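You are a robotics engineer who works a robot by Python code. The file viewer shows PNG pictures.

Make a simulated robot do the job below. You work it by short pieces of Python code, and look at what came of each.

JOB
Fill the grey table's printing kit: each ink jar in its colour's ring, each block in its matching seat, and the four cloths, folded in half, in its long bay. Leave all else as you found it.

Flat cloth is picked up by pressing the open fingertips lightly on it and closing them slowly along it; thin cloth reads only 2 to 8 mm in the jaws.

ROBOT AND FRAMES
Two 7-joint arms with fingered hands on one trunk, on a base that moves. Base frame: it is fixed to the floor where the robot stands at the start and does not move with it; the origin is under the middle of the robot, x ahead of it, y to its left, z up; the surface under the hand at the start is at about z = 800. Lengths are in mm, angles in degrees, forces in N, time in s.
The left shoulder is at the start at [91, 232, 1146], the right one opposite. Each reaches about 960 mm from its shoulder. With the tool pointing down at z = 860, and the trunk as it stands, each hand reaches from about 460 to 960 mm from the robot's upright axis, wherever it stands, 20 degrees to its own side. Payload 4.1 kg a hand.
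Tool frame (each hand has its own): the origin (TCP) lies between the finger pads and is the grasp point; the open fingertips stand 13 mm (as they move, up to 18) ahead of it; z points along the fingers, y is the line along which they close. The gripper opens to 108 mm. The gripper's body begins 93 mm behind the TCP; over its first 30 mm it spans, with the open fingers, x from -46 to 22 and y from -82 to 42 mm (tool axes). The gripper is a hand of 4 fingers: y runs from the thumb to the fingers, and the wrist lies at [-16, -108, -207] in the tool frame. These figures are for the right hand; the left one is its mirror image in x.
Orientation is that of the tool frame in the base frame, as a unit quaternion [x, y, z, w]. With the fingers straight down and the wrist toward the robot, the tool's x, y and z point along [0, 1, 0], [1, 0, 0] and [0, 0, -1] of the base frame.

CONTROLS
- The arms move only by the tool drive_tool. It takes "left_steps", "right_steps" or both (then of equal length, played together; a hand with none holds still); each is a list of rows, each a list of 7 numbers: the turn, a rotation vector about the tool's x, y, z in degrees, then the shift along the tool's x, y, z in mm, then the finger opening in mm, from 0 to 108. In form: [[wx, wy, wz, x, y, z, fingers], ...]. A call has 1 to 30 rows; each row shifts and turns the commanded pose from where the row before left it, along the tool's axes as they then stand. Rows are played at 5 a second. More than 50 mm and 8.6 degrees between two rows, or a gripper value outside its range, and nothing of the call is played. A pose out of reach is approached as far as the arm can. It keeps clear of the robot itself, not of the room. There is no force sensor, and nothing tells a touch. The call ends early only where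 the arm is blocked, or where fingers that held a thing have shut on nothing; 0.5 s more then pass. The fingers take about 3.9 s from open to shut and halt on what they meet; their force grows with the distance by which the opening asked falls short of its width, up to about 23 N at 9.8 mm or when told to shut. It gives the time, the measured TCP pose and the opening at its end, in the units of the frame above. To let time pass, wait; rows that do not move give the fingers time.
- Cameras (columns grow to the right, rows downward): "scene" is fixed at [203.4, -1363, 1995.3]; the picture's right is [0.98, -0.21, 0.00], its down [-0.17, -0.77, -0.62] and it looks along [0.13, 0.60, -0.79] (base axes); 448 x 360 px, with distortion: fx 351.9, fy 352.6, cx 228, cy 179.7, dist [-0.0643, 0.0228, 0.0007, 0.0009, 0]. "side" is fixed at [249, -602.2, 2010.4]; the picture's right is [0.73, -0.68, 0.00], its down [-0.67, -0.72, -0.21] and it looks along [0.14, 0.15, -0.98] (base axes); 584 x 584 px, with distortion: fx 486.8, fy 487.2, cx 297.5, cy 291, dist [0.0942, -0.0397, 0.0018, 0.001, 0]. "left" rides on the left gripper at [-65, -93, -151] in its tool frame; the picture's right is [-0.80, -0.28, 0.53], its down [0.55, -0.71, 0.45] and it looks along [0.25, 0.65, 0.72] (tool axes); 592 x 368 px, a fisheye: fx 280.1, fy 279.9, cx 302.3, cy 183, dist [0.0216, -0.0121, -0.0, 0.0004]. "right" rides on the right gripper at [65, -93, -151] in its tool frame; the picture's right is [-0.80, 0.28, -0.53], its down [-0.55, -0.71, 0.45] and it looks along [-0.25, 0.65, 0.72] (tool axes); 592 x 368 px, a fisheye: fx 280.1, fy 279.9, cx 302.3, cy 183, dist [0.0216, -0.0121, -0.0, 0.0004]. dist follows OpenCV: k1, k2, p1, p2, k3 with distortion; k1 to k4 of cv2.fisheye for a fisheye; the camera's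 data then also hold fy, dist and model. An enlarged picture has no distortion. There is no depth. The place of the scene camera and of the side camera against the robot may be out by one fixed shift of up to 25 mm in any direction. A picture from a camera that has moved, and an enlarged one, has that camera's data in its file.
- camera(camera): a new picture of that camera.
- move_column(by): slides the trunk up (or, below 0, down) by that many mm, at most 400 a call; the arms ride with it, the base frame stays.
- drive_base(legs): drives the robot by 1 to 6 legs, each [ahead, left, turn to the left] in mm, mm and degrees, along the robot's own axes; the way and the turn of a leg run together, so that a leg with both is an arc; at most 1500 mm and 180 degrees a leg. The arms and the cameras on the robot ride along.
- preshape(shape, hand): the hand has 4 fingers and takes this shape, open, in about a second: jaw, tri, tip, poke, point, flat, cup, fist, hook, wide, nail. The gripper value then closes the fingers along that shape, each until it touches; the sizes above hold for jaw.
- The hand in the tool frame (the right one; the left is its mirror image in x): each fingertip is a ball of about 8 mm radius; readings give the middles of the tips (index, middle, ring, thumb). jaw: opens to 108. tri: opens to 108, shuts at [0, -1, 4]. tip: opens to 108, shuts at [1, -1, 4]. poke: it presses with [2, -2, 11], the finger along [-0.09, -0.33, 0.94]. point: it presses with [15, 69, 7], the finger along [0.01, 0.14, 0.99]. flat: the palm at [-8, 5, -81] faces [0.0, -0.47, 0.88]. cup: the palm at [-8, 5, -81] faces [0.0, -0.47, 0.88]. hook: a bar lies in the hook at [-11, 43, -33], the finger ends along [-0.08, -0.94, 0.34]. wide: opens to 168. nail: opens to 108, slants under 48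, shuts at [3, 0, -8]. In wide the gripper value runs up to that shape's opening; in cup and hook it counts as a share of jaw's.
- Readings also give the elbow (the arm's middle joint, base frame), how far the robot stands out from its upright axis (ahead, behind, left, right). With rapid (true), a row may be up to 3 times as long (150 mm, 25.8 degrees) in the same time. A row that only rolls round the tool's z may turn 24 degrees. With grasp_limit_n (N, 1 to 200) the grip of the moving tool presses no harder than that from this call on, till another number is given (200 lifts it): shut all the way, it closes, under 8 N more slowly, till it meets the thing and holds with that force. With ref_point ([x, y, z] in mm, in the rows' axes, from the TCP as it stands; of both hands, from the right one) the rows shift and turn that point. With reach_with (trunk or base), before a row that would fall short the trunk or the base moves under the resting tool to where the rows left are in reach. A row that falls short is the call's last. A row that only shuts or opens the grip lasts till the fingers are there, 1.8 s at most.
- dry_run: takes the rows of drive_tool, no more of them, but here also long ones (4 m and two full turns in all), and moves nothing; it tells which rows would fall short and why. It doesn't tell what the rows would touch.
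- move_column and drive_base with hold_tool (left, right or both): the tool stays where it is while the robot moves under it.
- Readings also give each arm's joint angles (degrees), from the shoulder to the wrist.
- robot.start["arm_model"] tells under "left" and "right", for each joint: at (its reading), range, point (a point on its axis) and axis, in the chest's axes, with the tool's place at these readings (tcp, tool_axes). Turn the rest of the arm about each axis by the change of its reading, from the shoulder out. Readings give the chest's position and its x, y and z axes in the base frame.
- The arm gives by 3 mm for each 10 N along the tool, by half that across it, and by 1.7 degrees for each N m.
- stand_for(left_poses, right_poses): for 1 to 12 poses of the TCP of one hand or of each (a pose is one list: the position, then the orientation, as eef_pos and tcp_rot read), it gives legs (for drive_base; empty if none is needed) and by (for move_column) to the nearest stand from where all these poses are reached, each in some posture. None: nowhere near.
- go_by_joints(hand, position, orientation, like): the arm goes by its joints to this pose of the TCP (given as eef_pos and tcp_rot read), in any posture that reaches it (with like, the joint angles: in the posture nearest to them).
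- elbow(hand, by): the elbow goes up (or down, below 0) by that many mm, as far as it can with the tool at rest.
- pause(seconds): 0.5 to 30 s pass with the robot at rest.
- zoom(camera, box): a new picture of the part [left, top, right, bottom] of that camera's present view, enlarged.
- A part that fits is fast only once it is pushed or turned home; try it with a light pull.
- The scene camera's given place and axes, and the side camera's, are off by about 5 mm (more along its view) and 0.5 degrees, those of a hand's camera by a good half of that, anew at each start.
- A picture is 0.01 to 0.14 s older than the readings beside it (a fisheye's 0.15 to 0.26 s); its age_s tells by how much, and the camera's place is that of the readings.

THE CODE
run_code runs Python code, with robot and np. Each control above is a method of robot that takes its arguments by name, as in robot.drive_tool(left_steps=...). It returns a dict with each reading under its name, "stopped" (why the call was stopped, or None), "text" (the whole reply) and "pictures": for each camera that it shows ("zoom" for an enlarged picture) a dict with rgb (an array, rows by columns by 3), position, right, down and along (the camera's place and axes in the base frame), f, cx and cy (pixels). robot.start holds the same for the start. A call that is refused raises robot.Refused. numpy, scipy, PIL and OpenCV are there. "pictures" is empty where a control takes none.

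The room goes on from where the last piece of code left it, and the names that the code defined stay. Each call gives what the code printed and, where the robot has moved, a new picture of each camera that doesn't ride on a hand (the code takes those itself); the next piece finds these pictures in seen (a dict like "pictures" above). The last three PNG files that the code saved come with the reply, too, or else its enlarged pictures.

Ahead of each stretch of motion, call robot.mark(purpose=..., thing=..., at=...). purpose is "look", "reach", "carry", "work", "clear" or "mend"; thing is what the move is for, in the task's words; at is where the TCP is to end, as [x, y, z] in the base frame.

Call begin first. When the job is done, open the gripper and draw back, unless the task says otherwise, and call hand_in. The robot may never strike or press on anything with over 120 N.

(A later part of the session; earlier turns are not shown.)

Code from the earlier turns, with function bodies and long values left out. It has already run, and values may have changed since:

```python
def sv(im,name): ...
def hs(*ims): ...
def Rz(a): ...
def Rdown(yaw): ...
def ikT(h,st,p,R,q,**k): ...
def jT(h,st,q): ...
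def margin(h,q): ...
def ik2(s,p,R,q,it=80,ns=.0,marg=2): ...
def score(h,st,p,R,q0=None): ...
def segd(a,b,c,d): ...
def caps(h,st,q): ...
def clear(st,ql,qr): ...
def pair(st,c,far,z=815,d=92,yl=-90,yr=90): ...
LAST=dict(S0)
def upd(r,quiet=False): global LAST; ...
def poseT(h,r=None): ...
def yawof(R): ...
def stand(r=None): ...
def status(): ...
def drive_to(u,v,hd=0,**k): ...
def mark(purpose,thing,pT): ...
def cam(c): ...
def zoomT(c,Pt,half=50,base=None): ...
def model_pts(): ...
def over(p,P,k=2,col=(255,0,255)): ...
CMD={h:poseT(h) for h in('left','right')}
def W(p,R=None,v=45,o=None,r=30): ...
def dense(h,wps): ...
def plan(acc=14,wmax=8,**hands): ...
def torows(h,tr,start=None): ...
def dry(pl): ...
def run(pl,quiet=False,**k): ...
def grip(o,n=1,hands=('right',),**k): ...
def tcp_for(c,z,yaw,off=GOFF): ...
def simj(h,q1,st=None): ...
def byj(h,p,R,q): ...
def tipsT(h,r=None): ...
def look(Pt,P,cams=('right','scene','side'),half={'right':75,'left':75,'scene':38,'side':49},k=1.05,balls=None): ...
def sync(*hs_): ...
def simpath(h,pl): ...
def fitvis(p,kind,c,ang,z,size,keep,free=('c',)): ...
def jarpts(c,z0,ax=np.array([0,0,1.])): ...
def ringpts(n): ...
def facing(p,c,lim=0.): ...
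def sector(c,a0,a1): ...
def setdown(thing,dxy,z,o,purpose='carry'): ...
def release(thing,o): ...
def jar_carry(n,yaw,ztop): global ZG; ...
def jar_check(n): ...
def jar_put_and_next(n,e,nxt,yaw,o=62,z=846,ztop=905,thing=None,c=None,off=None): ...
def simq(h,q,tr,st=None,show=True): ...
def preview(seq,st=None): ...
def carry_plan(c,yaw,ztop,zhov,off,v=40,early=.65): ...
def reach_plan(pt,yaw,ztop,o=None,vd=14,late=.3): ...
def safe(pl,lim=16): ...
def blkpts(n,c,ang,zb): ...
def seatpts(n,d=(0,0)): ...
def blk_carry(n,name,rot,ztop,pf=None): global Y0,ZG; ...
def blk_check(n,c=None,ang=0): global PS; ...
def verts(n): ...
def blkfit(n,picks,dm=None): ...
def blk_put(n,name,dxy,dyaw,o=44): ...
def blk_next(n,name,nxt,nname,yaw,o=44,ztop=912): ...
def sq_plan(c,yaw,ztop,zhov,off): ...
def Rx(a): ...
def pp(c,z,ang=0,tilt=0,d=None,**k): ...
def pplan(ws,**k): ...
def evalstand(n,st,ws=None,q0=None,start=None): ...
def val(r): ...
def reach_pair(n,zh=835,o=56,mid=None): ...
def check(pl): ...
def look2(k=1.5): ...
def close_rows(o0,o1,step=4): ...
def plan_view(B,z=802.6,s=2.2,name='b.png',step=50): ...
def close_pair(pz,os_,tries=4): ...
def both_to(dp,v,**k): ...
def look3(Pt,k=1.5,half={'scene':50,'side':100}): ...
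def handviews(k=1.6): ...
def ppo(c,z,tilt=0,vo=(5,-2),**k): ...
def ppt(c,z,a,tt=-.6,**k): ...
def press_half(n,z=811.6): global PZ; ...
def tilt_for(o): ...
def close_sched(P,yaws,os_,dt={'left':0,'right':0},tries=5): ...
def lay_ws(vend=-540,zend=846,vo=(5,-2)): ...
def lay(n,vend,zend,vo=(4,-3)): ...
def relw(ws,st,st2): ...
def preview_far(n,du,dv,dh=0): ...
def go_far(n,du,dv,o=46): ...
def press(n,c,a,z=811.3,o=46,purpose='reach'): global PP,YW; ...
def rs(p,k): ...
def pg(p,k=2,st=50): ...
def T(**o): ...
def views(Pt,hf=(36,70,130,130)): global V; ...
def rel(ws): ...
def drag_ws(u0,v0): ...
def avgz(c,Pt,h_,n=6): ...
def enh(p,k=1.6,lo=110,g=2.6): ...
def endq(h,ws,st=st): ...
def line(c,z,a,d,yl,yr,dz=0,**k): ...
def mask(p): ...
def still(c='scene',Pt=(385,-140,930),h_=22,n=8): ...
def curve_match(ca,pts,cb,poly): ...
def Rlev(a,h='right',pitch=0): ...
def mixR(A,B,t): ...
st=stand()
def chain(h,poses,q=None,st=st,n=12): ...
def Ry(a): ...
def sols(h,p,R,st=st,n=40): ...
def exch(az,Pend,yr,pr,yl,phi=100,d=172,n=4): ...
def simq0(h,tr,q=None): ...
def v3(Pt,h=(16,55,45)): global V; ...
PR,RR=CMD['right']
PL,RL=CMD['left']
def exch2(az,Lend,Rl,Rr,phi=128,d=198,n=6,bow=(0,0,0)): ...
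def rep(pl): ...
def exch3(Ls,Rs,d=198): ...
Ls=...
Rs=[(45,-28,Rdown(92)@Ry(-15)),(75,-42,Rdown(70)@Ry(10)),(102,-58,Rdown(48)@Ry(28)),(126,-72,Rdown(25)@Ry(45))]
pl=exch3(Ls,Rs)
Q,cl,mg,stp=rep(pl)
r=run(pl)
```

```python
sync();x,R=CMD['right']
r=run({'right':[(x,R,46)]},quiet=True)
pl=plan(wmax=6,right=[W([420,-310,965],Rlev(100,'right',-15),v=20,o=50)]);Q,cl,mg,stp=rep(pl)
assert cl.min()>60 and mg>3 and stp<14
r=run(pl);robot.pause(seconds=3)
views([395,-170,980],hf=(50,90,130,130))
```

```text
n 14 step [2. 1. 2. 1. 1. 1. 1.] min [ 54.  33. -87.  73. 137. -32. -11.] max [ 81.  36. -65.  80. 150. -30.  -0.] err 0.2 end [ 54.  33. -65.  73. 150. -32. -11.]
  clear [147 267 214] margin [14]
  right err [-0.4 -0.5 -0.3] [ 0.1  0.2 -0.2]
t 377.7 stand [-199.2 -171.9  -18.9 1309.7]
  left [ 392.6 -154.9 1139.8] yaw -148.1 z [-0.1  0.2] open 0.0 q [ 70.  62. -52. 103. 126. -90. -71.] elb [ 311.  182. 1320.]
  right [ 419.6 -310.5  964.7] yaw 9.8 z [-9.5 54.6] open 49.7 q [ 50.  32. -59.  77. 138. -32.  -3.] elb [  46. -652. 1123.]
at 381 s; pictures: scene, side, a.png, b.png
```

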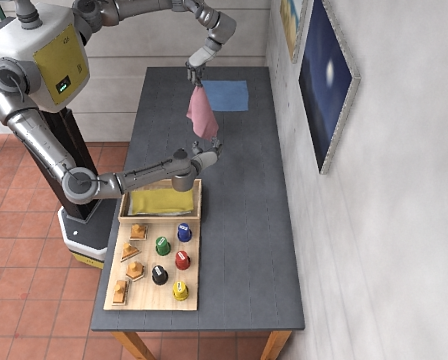

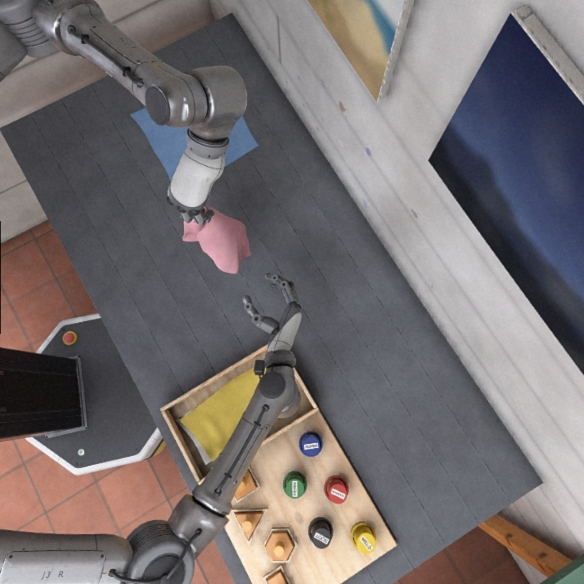

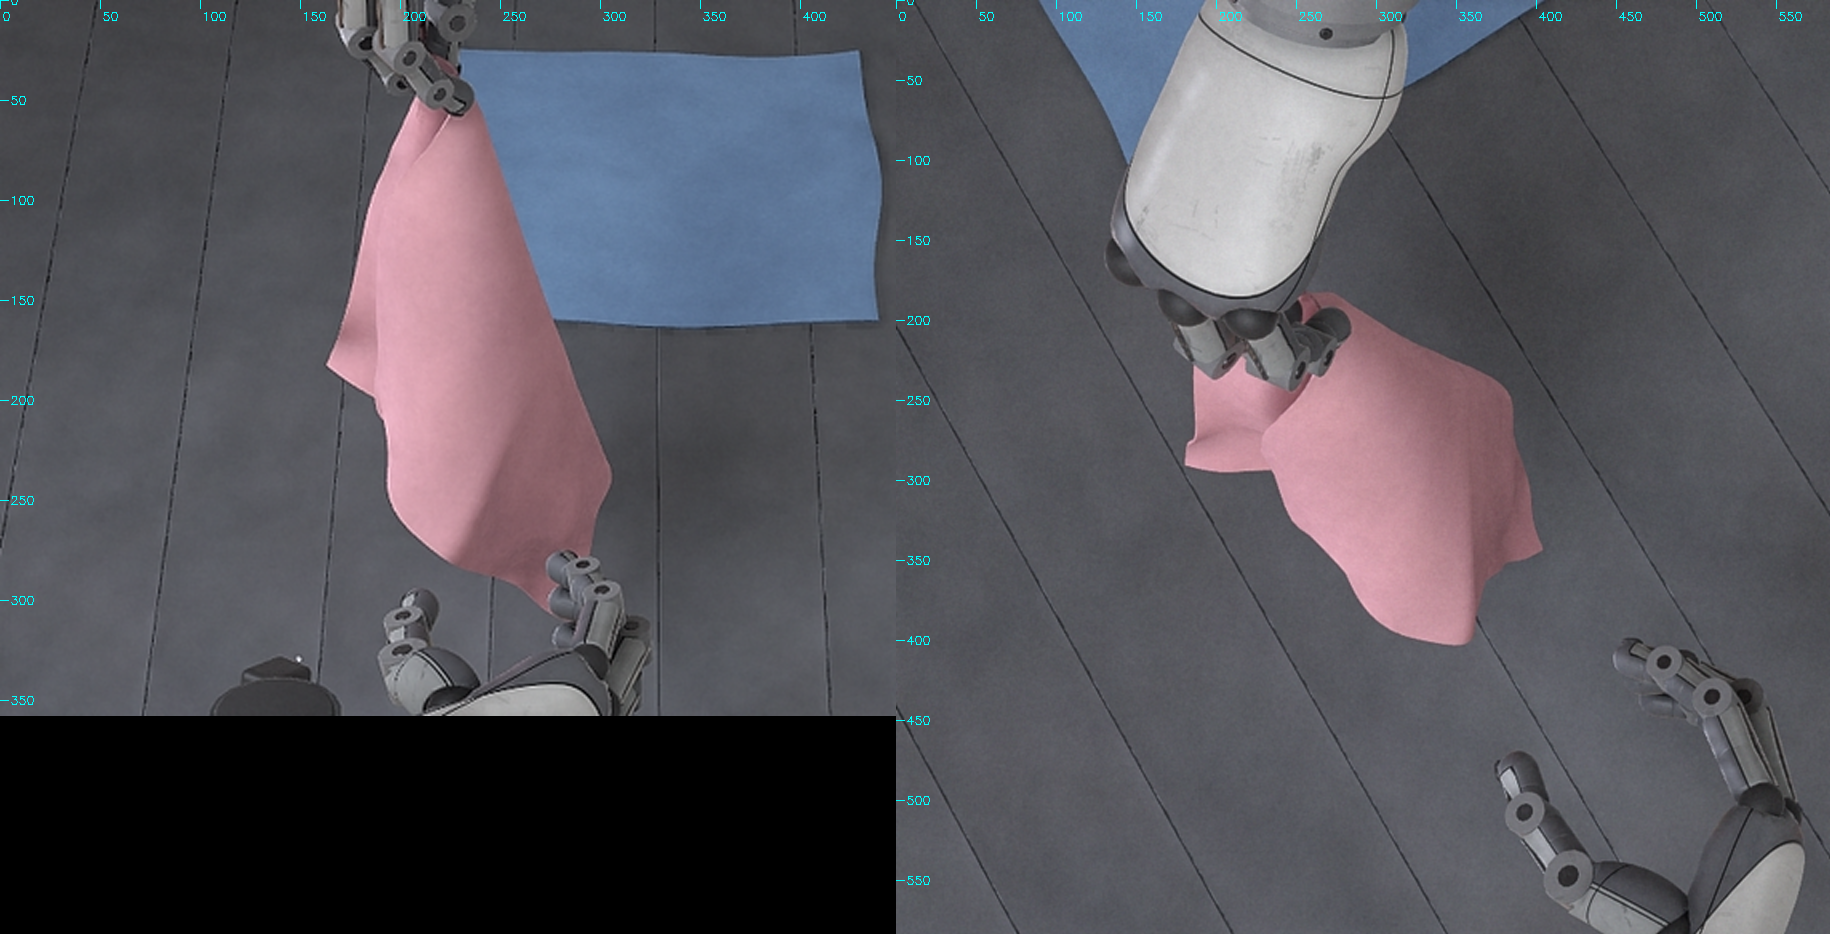

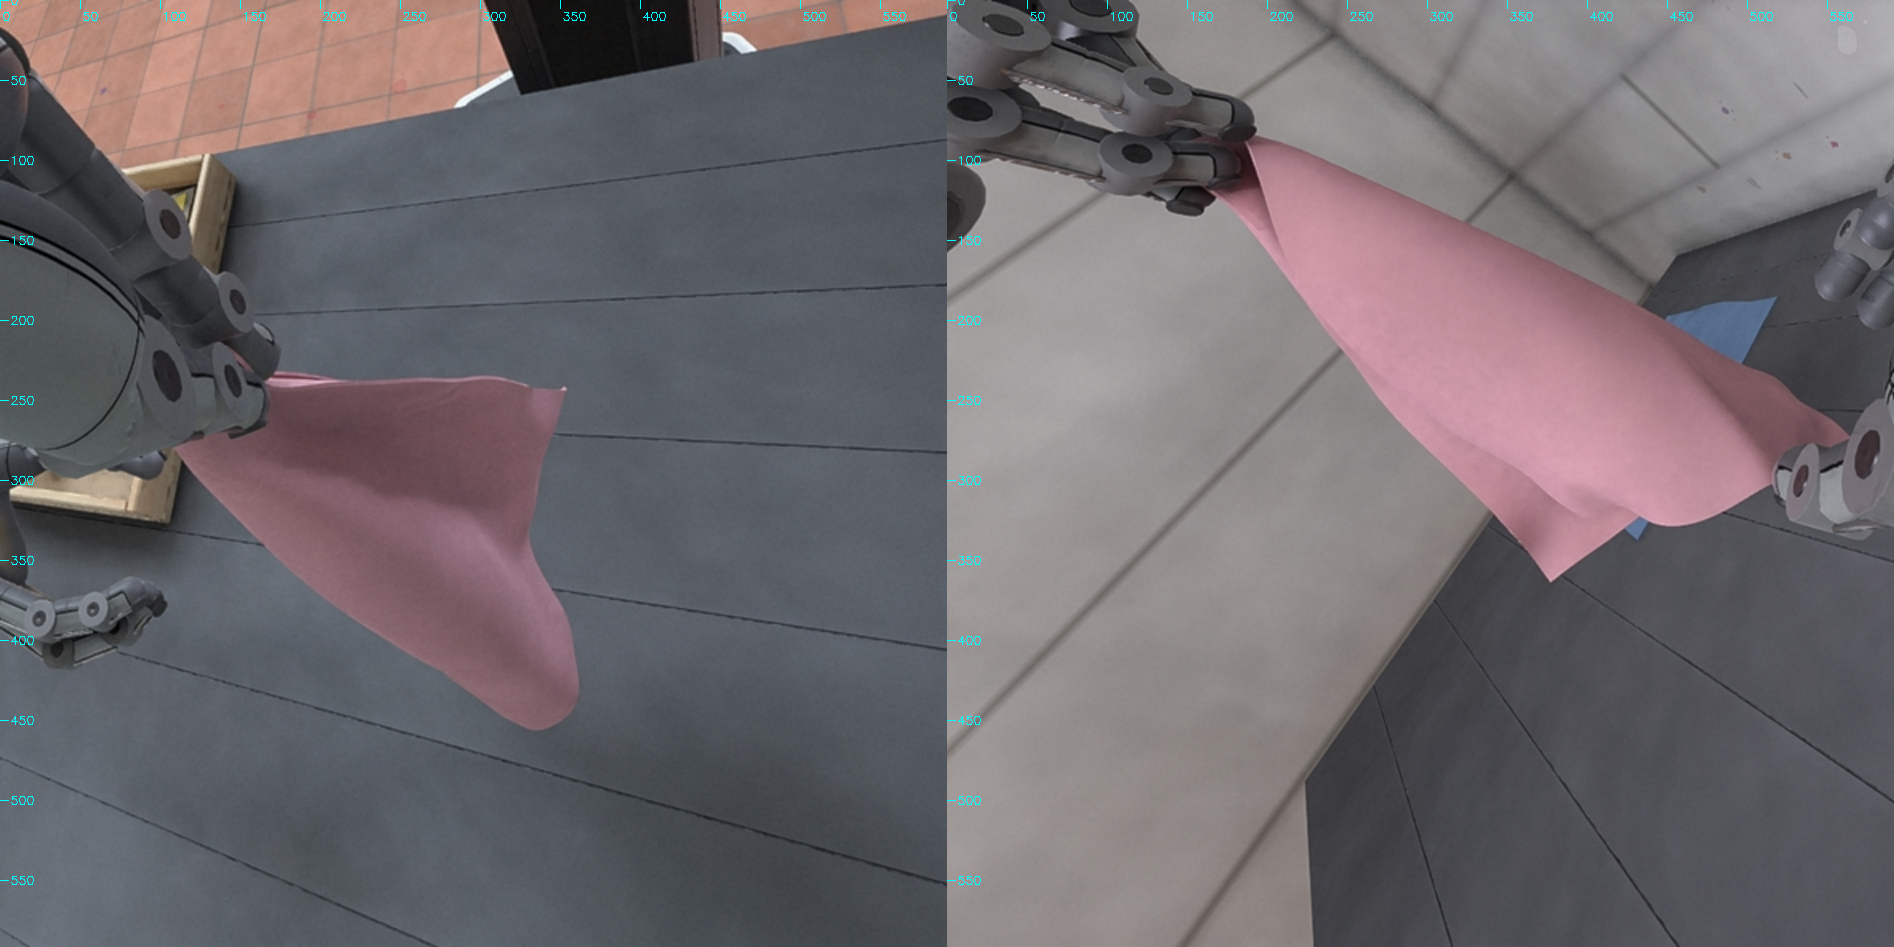

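```python
Pp=np.array([392.6,-155,1136])
for n,o in dict(tip=dict(scene=(164,182),side=(181,290),right=(377,363),left=(353,243)),low=dict(side=(404,343),scene=(277,308)),bulge=dict(scene=(306,238),side=(383,245),left=(335,455)),front=dict(scene=(226,280),side=(357,402))).items():
    X,res=T(**o);print(n,X,res,np.linalg.norm(X-Pp))
p1=avgz('scene',[395,-170,980],32,n=1);p2=avgz('right',[385,-165,970],75,n=1);p3=avgz('side',[395,-170,970],45,n=1)
sv(hs(enh(p1,2.1,130,2.6),enh(p2,1.6,130,2.6)),'a.png');sv(enh(p3,1.6,110,2.6),'b.png')
```

```text
tip [ 328.8 -110.2  924.2] [1.1 0.3 1.  0.9] 225.70435038512608
low [ 445.9 -198.8  837.5] [4.1 4.1] 306.3486073198496
bulge [ 471.  -134.2  871.5] [0.1 0.8 0.9] 276.66366141462794
front [ 396.1 -243.4  921. ] [0.3 0.3] 232.49603555566097
at 383 s; pictures: a.png, b.png
```

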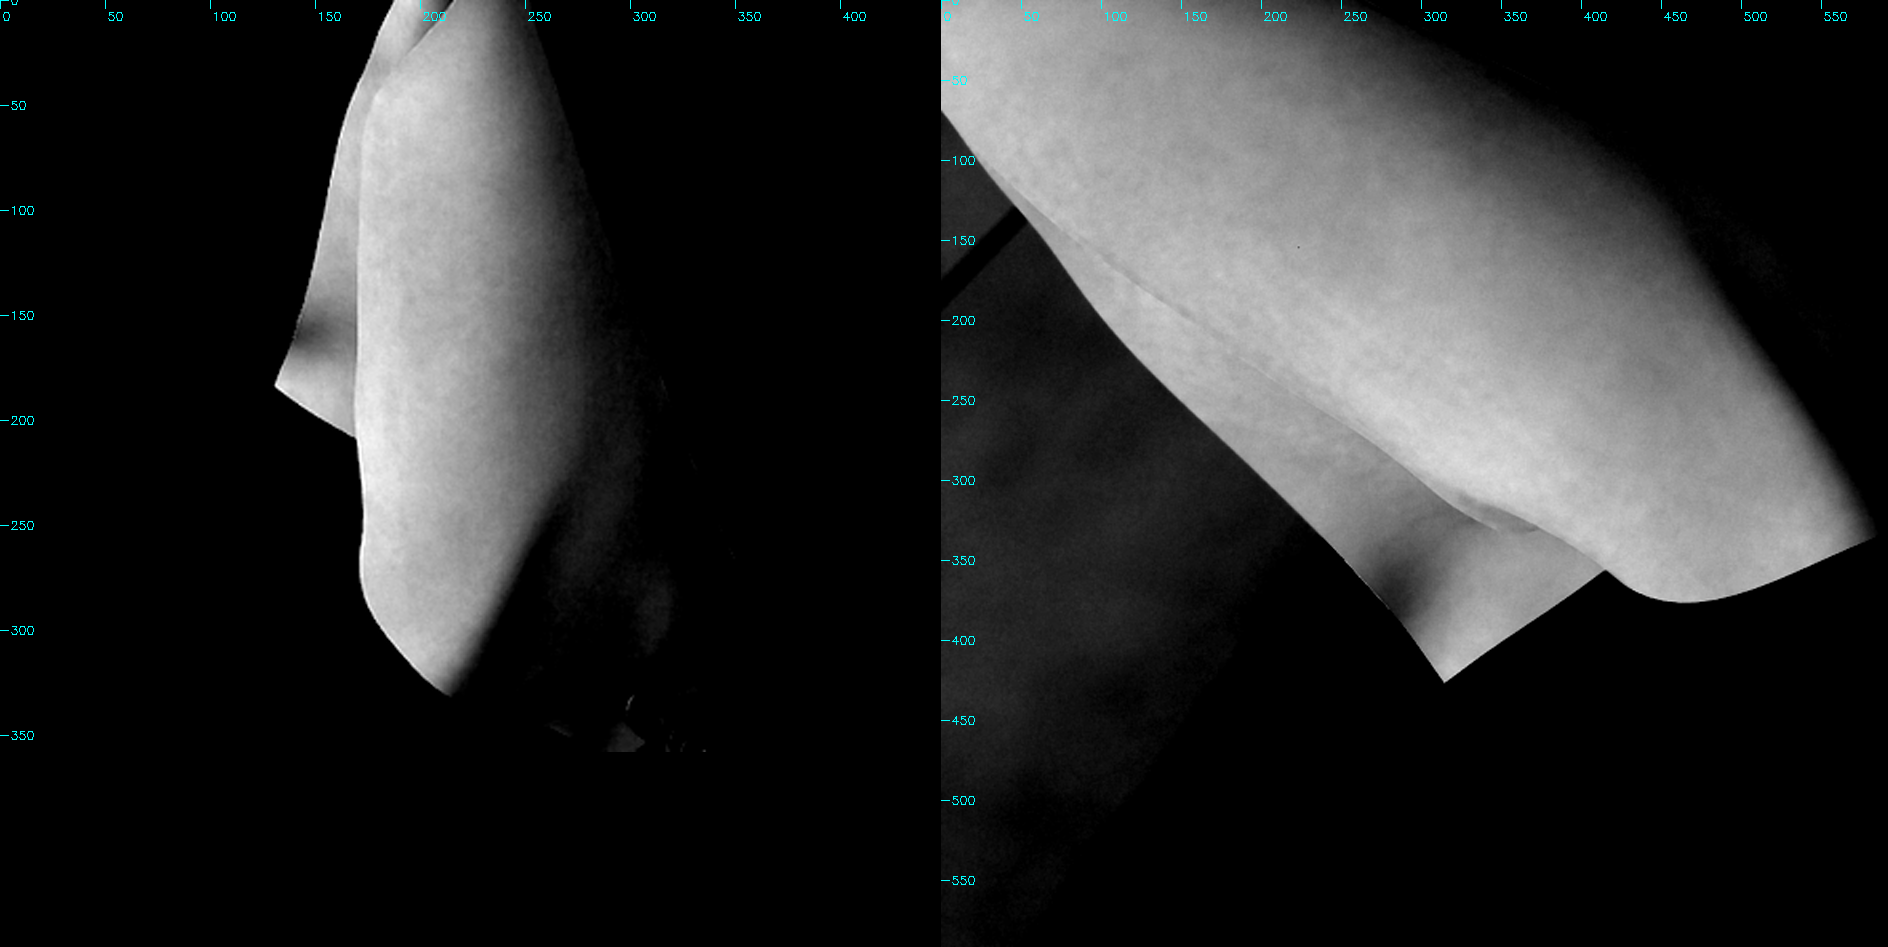

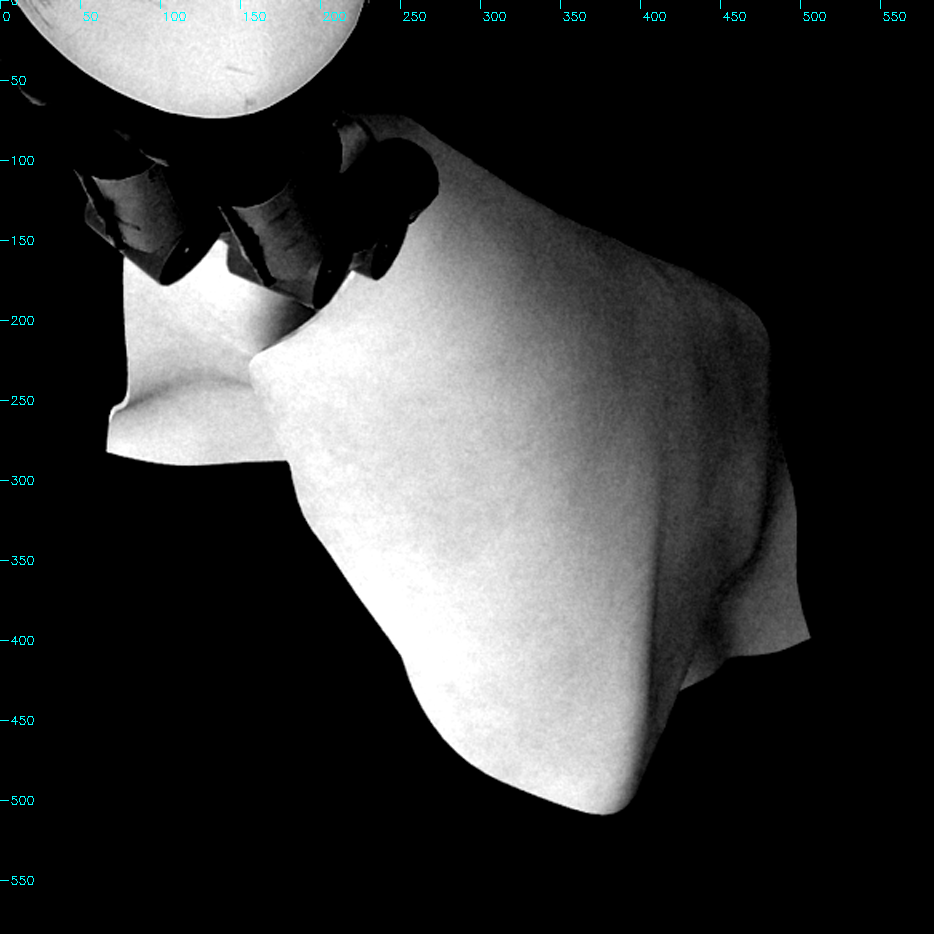

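```python
V={'scene':zoomT('scene',[345,-120,930],14),'side':zoomT('side',[345,-120,930],28),'right':zoomT('right',[345,-120,930],35)}
sv(hs(pg(V['scene'],1.35),pg(V['side'],1.1),pg(V['right'],1.1)),'a.png')
sync();PL=CMD['left'][0]
Lp=np.array([470,-165,1150.]);yl=-88;d=yl+148
cn=Lp+Rz(d)@(np.array([328.8,-110.2,924.2])-PL);print(cn)
Rg=Rlev(20,'left',-15);print(Rg)
pl=plan(wmax=7.5,left=[W(PL+(Lp-PL)*.5,yl-d*.5),W(PL+(Lp-PL)*.8,yl-d*.2),W(Lp,yl)],right=[W([360,-320,990],Rdown(55)@Ry(15),r=60,v=30),W([335,-280,985],mixR(Rdown(95),Rg,.45),r=60,v=30),W(cn-Rg[:,2]*75+[0,0,14],Rg,v=26,o=44)])
Q,cl,mg,stp=rep(pl);print(np.c_[np.degrees(Q['left'][::3]).round(),np.degrees(Q['right'][::3]).round()].astype(int));print([c_[0].round() for c_ in caps('right',stand(),Q['right'][-1])])
```

```text
[ 399.4 -197.9  934.4]
[[-0.2 -0.3  0.9]
 [-0.1  0.9  0.3]
 [-1.   0.  -0.3]]
  n 40 step [0. 0. 0. 1. 1. 1. 2.] min [ 69.  61. -58. 102. 105. -90. -71.] max [ 70.  70. -52. 109. 126. -59. -19.] err 0.1 end [ 69.  70. -58. 109. 105. -59. -19.]
  n 40 step [5. 1. 3. 2. 7. 3. 3.] min [ 36.  32. -94.  76.   5. -37. -43.] max [ 80.  43. -59. 118. 138.  -8.  -2.] err 0.2 end [ 36.  34. -76. 110.   5.  -8. -43.]
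  clear [123 185 206] margin [25, 26]
[[ 70  62 -52 103 126 -90 -71  50  32 -59  77 138 -32  -3]
 [ 69  62 -52 102 126 -88 -68  54  33 -62  78 135 -35  -5]
 [ 69  63 -53 102 125 -85 -64  59  36 -67  82 129 -36  -6]
 [ 69  64 -53 102 123 -82 -60  65  37 -72  86 122 -37  -7]
 [ 69  65 -53 103 122 -79 -56  71  39 -79  92 114 -37  -6]
 [ 69  66 -53 104 120 -75 -51  78  39 -86  98 105 -36  -3]
 [ 69  67 -54 104 119 -73 -47  80  40 -89 104  95 -32  -5]
 [ 69  67 -54 105 117 -71 -43  79  41 -91 109  84 -28  -9]
 [ 69  68 -55 105 116 -68 -40  78  42 -93 113  72 -25 -14]
 [ 69  69 -55 106 114 -66 -36  75  43 -93 116  62 -22 -20]
 [ 69  69 -56 107 112 -64 -31  71  43 -93 118  49 -21 -25]
 [ 69  70 -57 107 110 -63 -28  58  41 -86 118  31 -21 -28]
 [ 69  70 -57 108 108 -61 -23  46  38 -80 116  17 -17 -34]
 [ 69  70 -58 109 105 -60 -19  37  34 -76 111   6  -9 -42]]
[array([-152., -498., 1240.]), array([ -31., -652., 1053.]), array([  34., -570., 1020.]), array([ 184., -391., 1037.]), array([ 213., -346., 1026.]), array([ 210., -366.,  944.]), array([ 270., -245.,  996.])]
at 383 s; pictures: a.png
```

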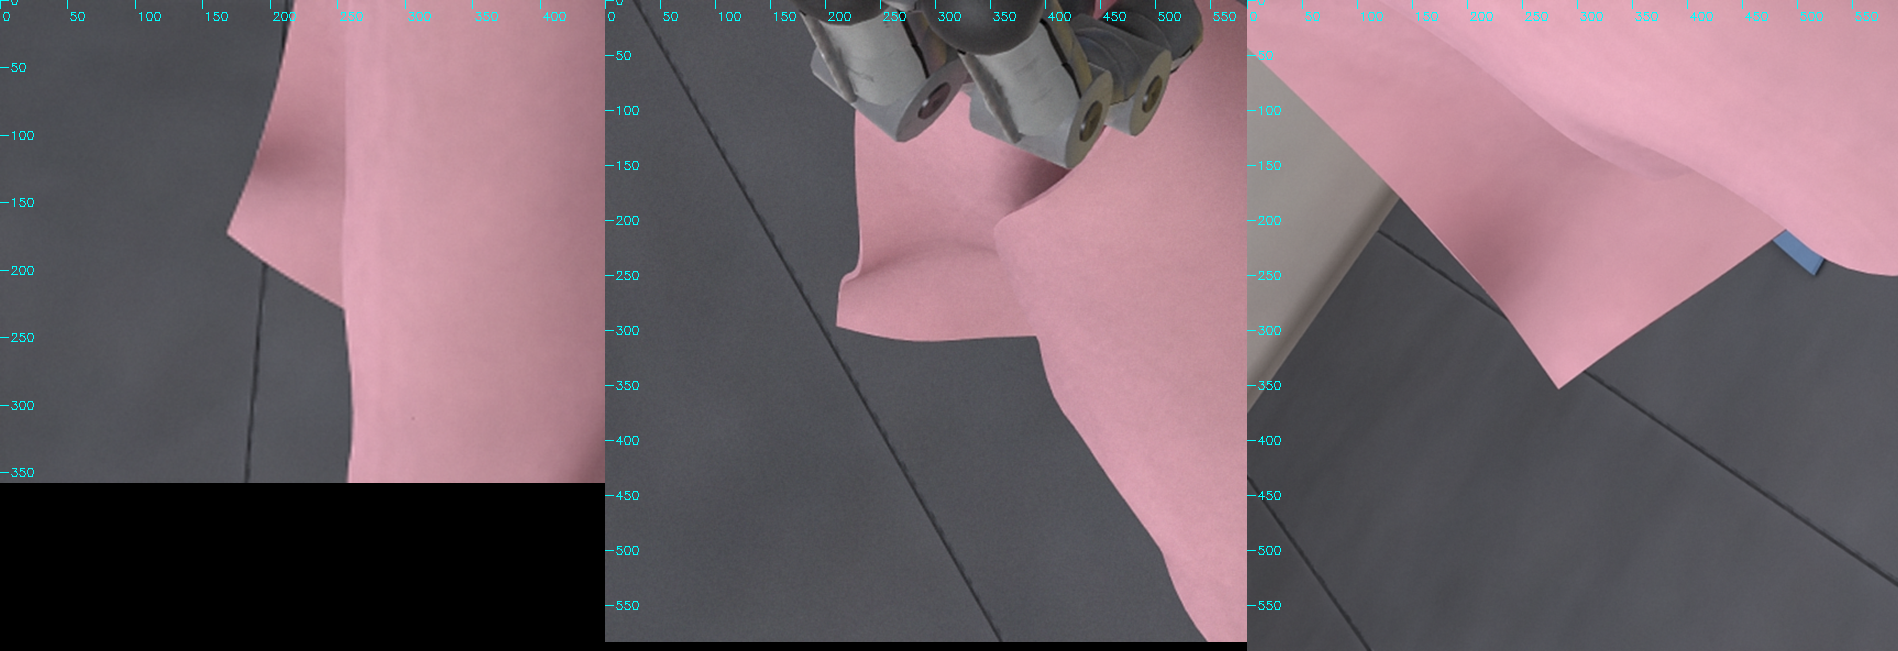

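```python
E=curve_match('scene',[(168,173),(210,202),(250,226)],'side',[(211,296),(250,305),(295,311),(340,308),(393,305)])
dv=E[2]-E[0];az=np.degrees(np.arctan2(dv[1],dv[0]));print(az,dv)
E2=curve_match('scene',[(190,115),(207,55)],'right',[(283,353),(235,288),(135,175),(0,42)])
a=az+d;print('a',a)
a=float(np.clip(a,5,30));Rg=Rlev(a,'left',-22)
pl=plan(wmax=8.4,left=[W(PL+(Lp-PL)*.5,yl-d*.5),W(PL+(Lp-PL)*.85,yl-d*.15),W(Lp,yl)],right=[W([360,-320,990],Rdown(55)@Ry(15),r=60,v=30),W([335,-280,990],mixR(Rdown(95),Rg,.45),r=60,v=30),W(cn-Rg[:,2]*70+[0,0,14],Rg,v=26,o=44)])
Q,cl,mg,stp=rep(pl)
assert cl.min()>60 and mg>3 and stp<14
mark('mend','pink cloth',cn)
r=run(pl);robot.pause(seconds=2)
sv(v3(cn+[10,0,10],(18,45,60)),'a.png');V['side']=zoomT('side',cn,35);sv(pg(V['side'],1.5),'b.png')
```

```text
(168, 173) [213. 296.] [ 329.1 -109.3  923.4] [0. 0.]
(210, 202) [290. 310.] [ 342.  -120.1  921.8] [0. 0.]
(250, 226) [349. 307.] [ 353.5 -124.   915.9] [0. 0.]
-30.965869699612952 [ 24.4 -14.7  -7.5]
(190, 115) [200. 248.] [ 338.1 -115.3  950.9] [0. 0.]
(207, 55) [105. 145.] [ 345.4 -120.3  977.6] [0. 0.]
a 29.034130300387048
  n 35 step [0. 0. 0. 1. 1. 1. 2.] min [ 69.  61. -58. 102. 105. -90. -71.] max [ 70.  70. -52. 109. 126. -59. -19.] err 0.1 end [ 69.  70. -58. 109. 105. -59. -19.]
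  n 35 step [4. 1. 3. 2. 7. 3. 5.] min [ 50.  32. -92.  76.  40. -37. -61.] max [ 80.  43. -59. 117. 138.  -4.  -2.] err 0.1 end [ 54.  39. -86. 112.  40.  -4. -61.]
  clear [123 240 206] margin [25, 26]
  left err [ 0.7  0.4 -0.2] [-0.4 -0.2  0.1]
  right err [0.5 0.3 0.3] [0.1 0.  0.3]
  left err [-0.1 -0.4  0. ] [-0.5  0.2 -0.4]
  right err [-0.8  1.   0.1] [ 0.  -0.3  0.3]
t 391.3 stand [-199.2 -171.9  -18.9 1308.4]
  left [ 469.9 -165.4 1150. ] yaw -88.4 z [-0.2 -0.5] open 0.0 q [ 70.  71. -58. 109. 106. -59. -19.] elb [ 285.  230. 1343.]
  right [ 341.9 -228.4  974.7] yaw 119.4 z [46.4 26.1] open 44.3 q [ 54.  39. -85. 113.  41.  -4. -62.] elb [  31. -682. 1144.]
at 394 s; pictures: scene, side, a.png, b.png
```

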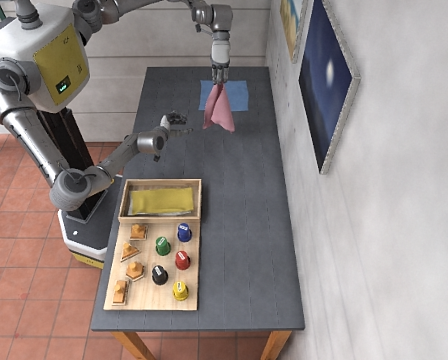

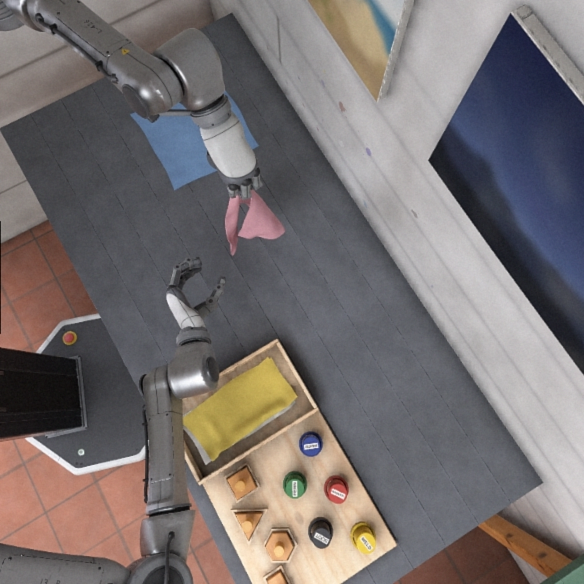

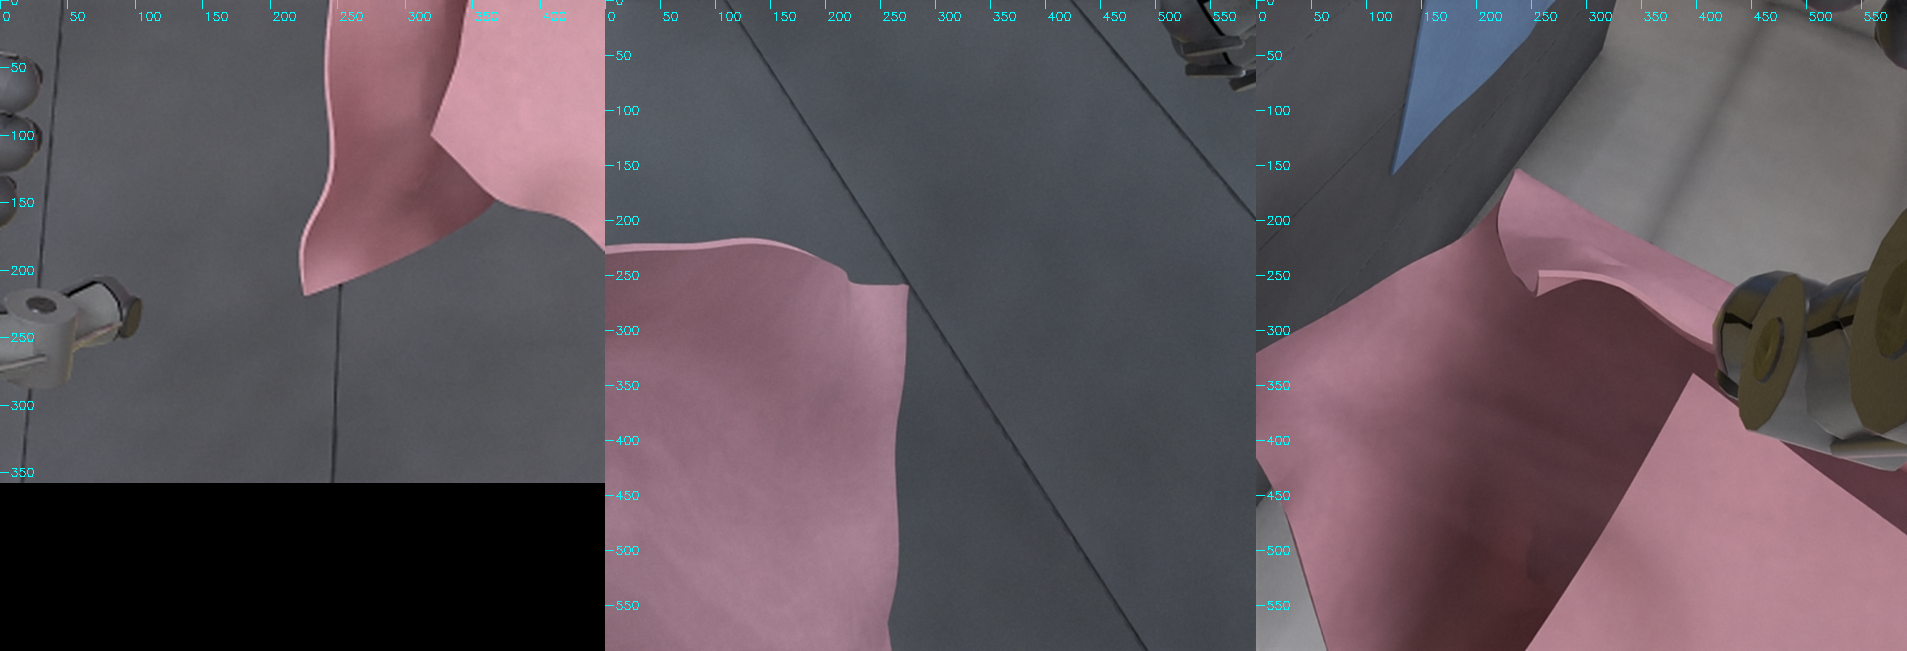

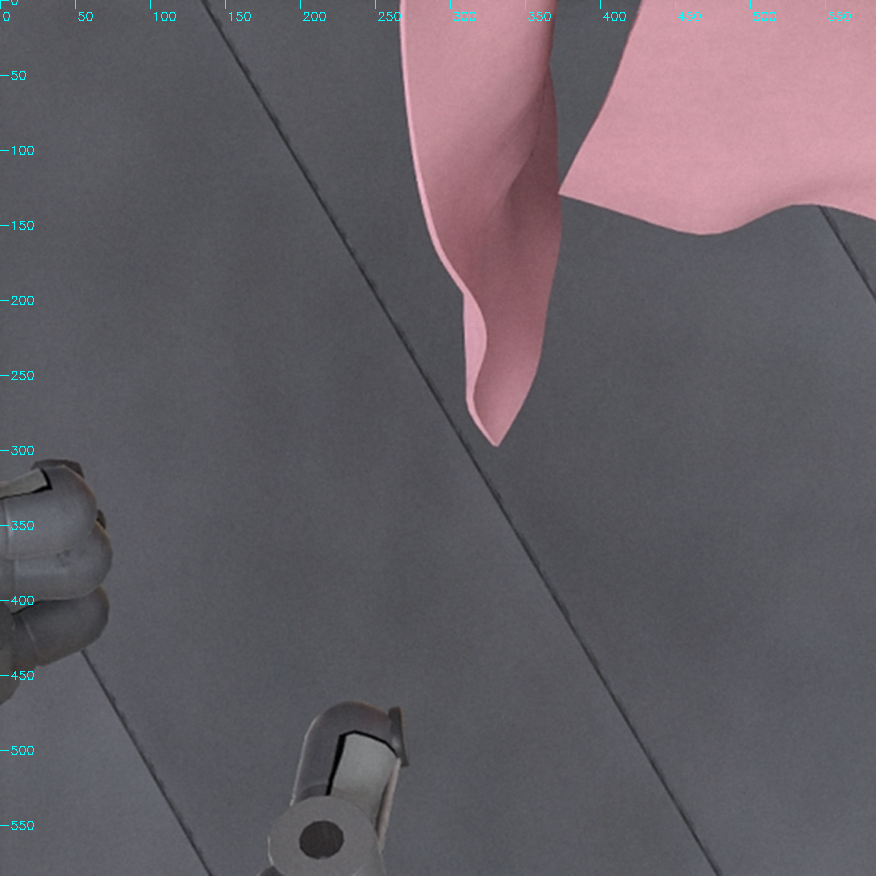

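```python
c1,_=T(scene=(226,219),side=(331,297),left=(275,259),right=(256,247));print('c1',c1,_)
nl,_=T(scene=(319,100),side=(372,129),right=(398,340));print('nl',nl,_)
print('lower edge');E=curve_match('scene',[(250,210),(280,197),(320,177),(365,150)],'left',[(275,259),(272,330),(264,400),(266,480),(263,520),(257,565),(262,600)])
print('held edge');E2=curve_match('scene',[(223,185),(238,152),(246,120),(242,60)],'left',[(275,259),(225,257),(212,241),(170,224),(130,218),(70,223),(0,227)])
```

```text
c1 [ 407.7 -203.4  931.4] [1.  1.5 1.5 0.6]
nl [ 440.2 -179.   964.6] [0.8 0.8 0.5]
lower edge
(250, 210) [272. 327.] [ 415.6 -191.2  925.4] [0.1 0.1]
(280, 197) [265. 395.] [ 425.6 -179.3  920.3] [0. 0.]
(320, 177) [264. 500.] [ 439.1 -159.9  911.7] [0. 0.]
(365, 150) [262. 600.] [ 453.1 -141.4  907.2] [1.7 1.7]
held edge
(223, 185) [269. 259.] [ 407.3 -199.3  944.9] [0.1 0.1]
(238, 152) [237. 257.] [ 413.  -197.8  958.9] [0.1 0.1]
(246, 120) [201. 237.] [ 416.6 -199.5  975.1] [0. 0.]
(242, 60) [201. 237.] [ 415.9 -191.6  994.9] [0. 0.]
at 394 s; pictures: none, as the robot has not moved
```

```python
sync();g=np.array([419,-190,943.5])
for a,pit in((42,-24),(36,-24),(30,-22)):
    Rg=Rlev(a,'left',pit);pl=plan(wmax=6,right=[W(g-Rg[:,2]*42,Rg,v=16,r=15),W(g,Rg,v=12)]);Q,cl,mg,stp=rep(pl)
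    if stp<9 and mg>5: break
print(a,pit);assert stp<9 and cl.min()>60
mark('mend','pink cloth',g)
r=run(pl)
sv(v3(g,(16,40,60)),'a.png');V['side']=zoomT('side',g,30);sv(pg(V['side'],1.2),'b.png')
```

```text
n 11 step [5. 2. 5. 3. 3. 5. 3.] min [  54.   23. -118.   83.   41.   -4.  -62.] max [ 80.  39. -85. 113.  48.  32. -48.] err 0.2 end [  80.   23. -118.   83.   48.   32.  -48.]
  clear [150 239 222] margin [29]
42 -24
  right err [ 1.2 -0.8 -0.3] [ 0.3  0.4 -0.3]
t 396.5 stand [-199.2 -171.9  -18.9 1310.5]
  left [ 470.4 -165.  1150. ] yaw -88.4 z [-0.2 -0.5] open 0.0 q [ 70.  71. -58. 109. 106. -59. -19.] elb [ 285.  230. 1345.]
  right [ 420.2 -190.8  943.2] yaw 131.7 z [38.9 34.9] open 44.3 q [  80.   24. -117.   84.   47.   32.  -48.] elb [ 154. -580. 1254.]
at 397 s; pictures: scene, side, a.png, b.png
```

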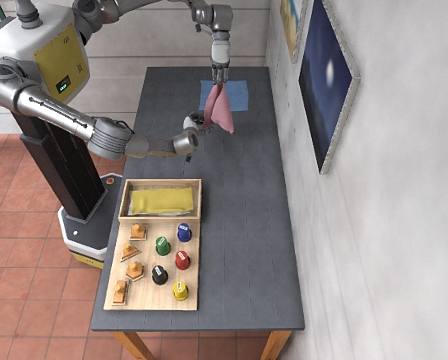

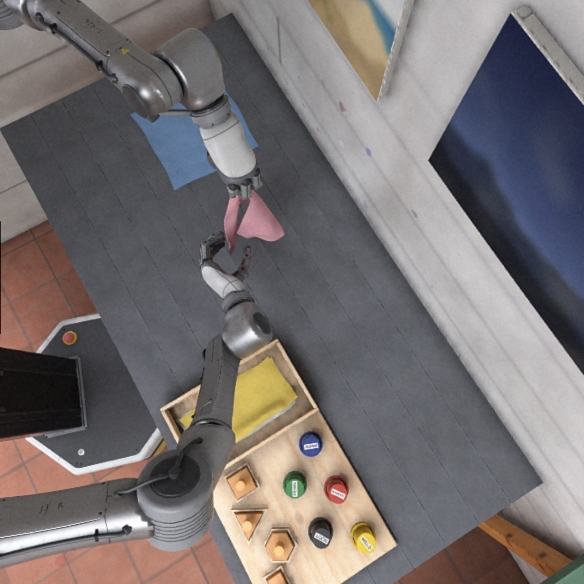

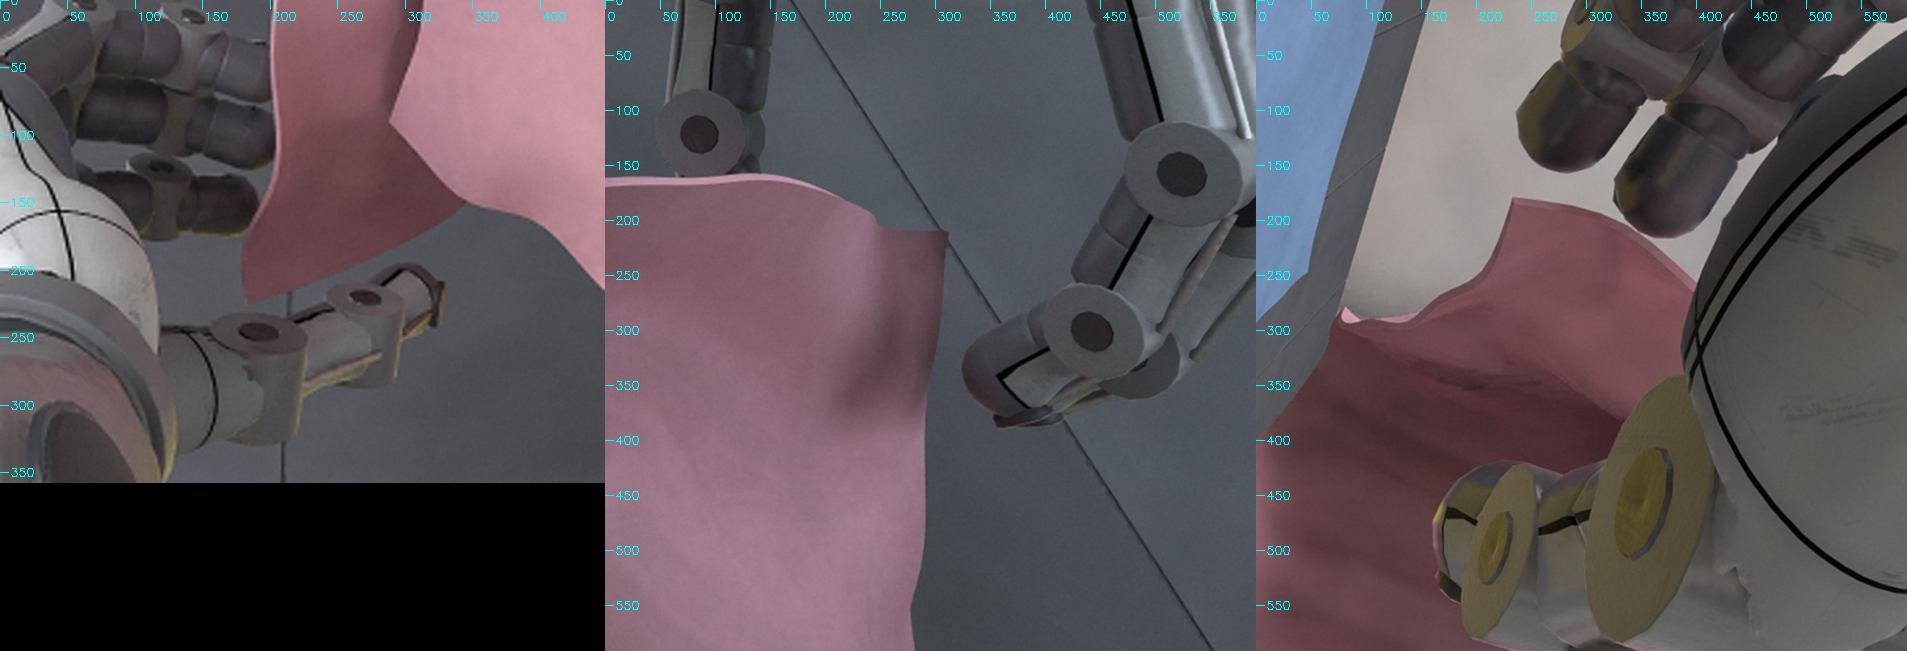

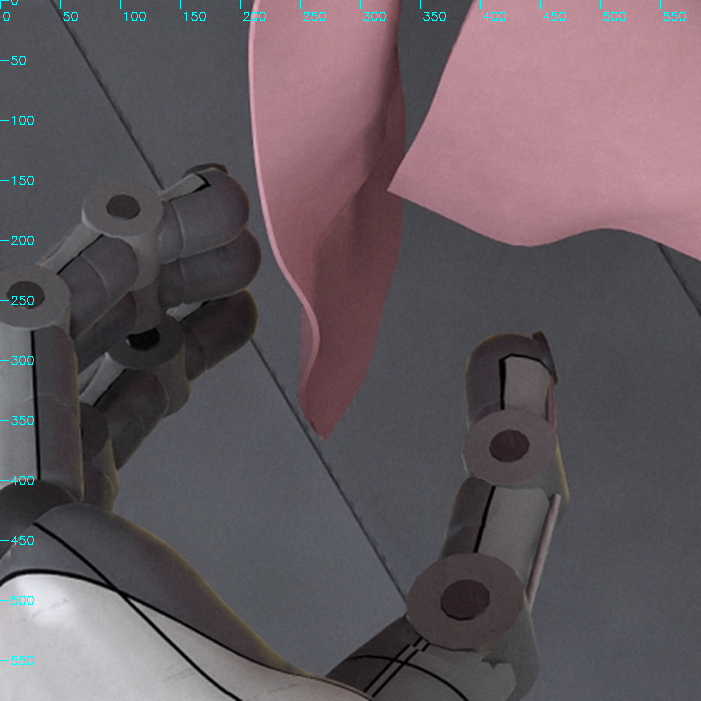

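```python
x,R=CMD['right'];x2=x+R[:,1]*3+R[:,2]*1
try: r=run({'right':[(x2,R,30),(x2,R,0),(x2,R,0)]},quiet=True)
except RuntimeError as e: print(e)
print(LAST['right_opening'],LAST['right_fingertips'])
sv(v3(g,(16,40,60)),'a.png')
sync();PR,RR=CMD['right'];PL,RL=CMD['left'];print(np.linalg.norm(PR-PL))
def edge(c,z,d=212,pl_=-30,pr=0,ang=0,tilt=0,**k):
    e=Rz(ang)[:,0]*d/2;c=np.r_[c[:2],z];G=Rz(ang)@Rx(tilt)
    return W(c+e,G@Rdown(-90)@Ry(pl_),**k),W(c-e,G@Rdown(90)@Ry(pr),**k)
print(edge((250,0),0)[0]['R'][:,2])
```

```text
0.0 [[9.6, 2.6, 4.4], [-9.7, 0.0, 5.8], [-26.6, 0.0, 0.4], [0.6, -6.9, 4.0]]
213.5142384010958
[-0.5 -0.  -0.9]
at 400 s; pictures: scene, side, a.png
```

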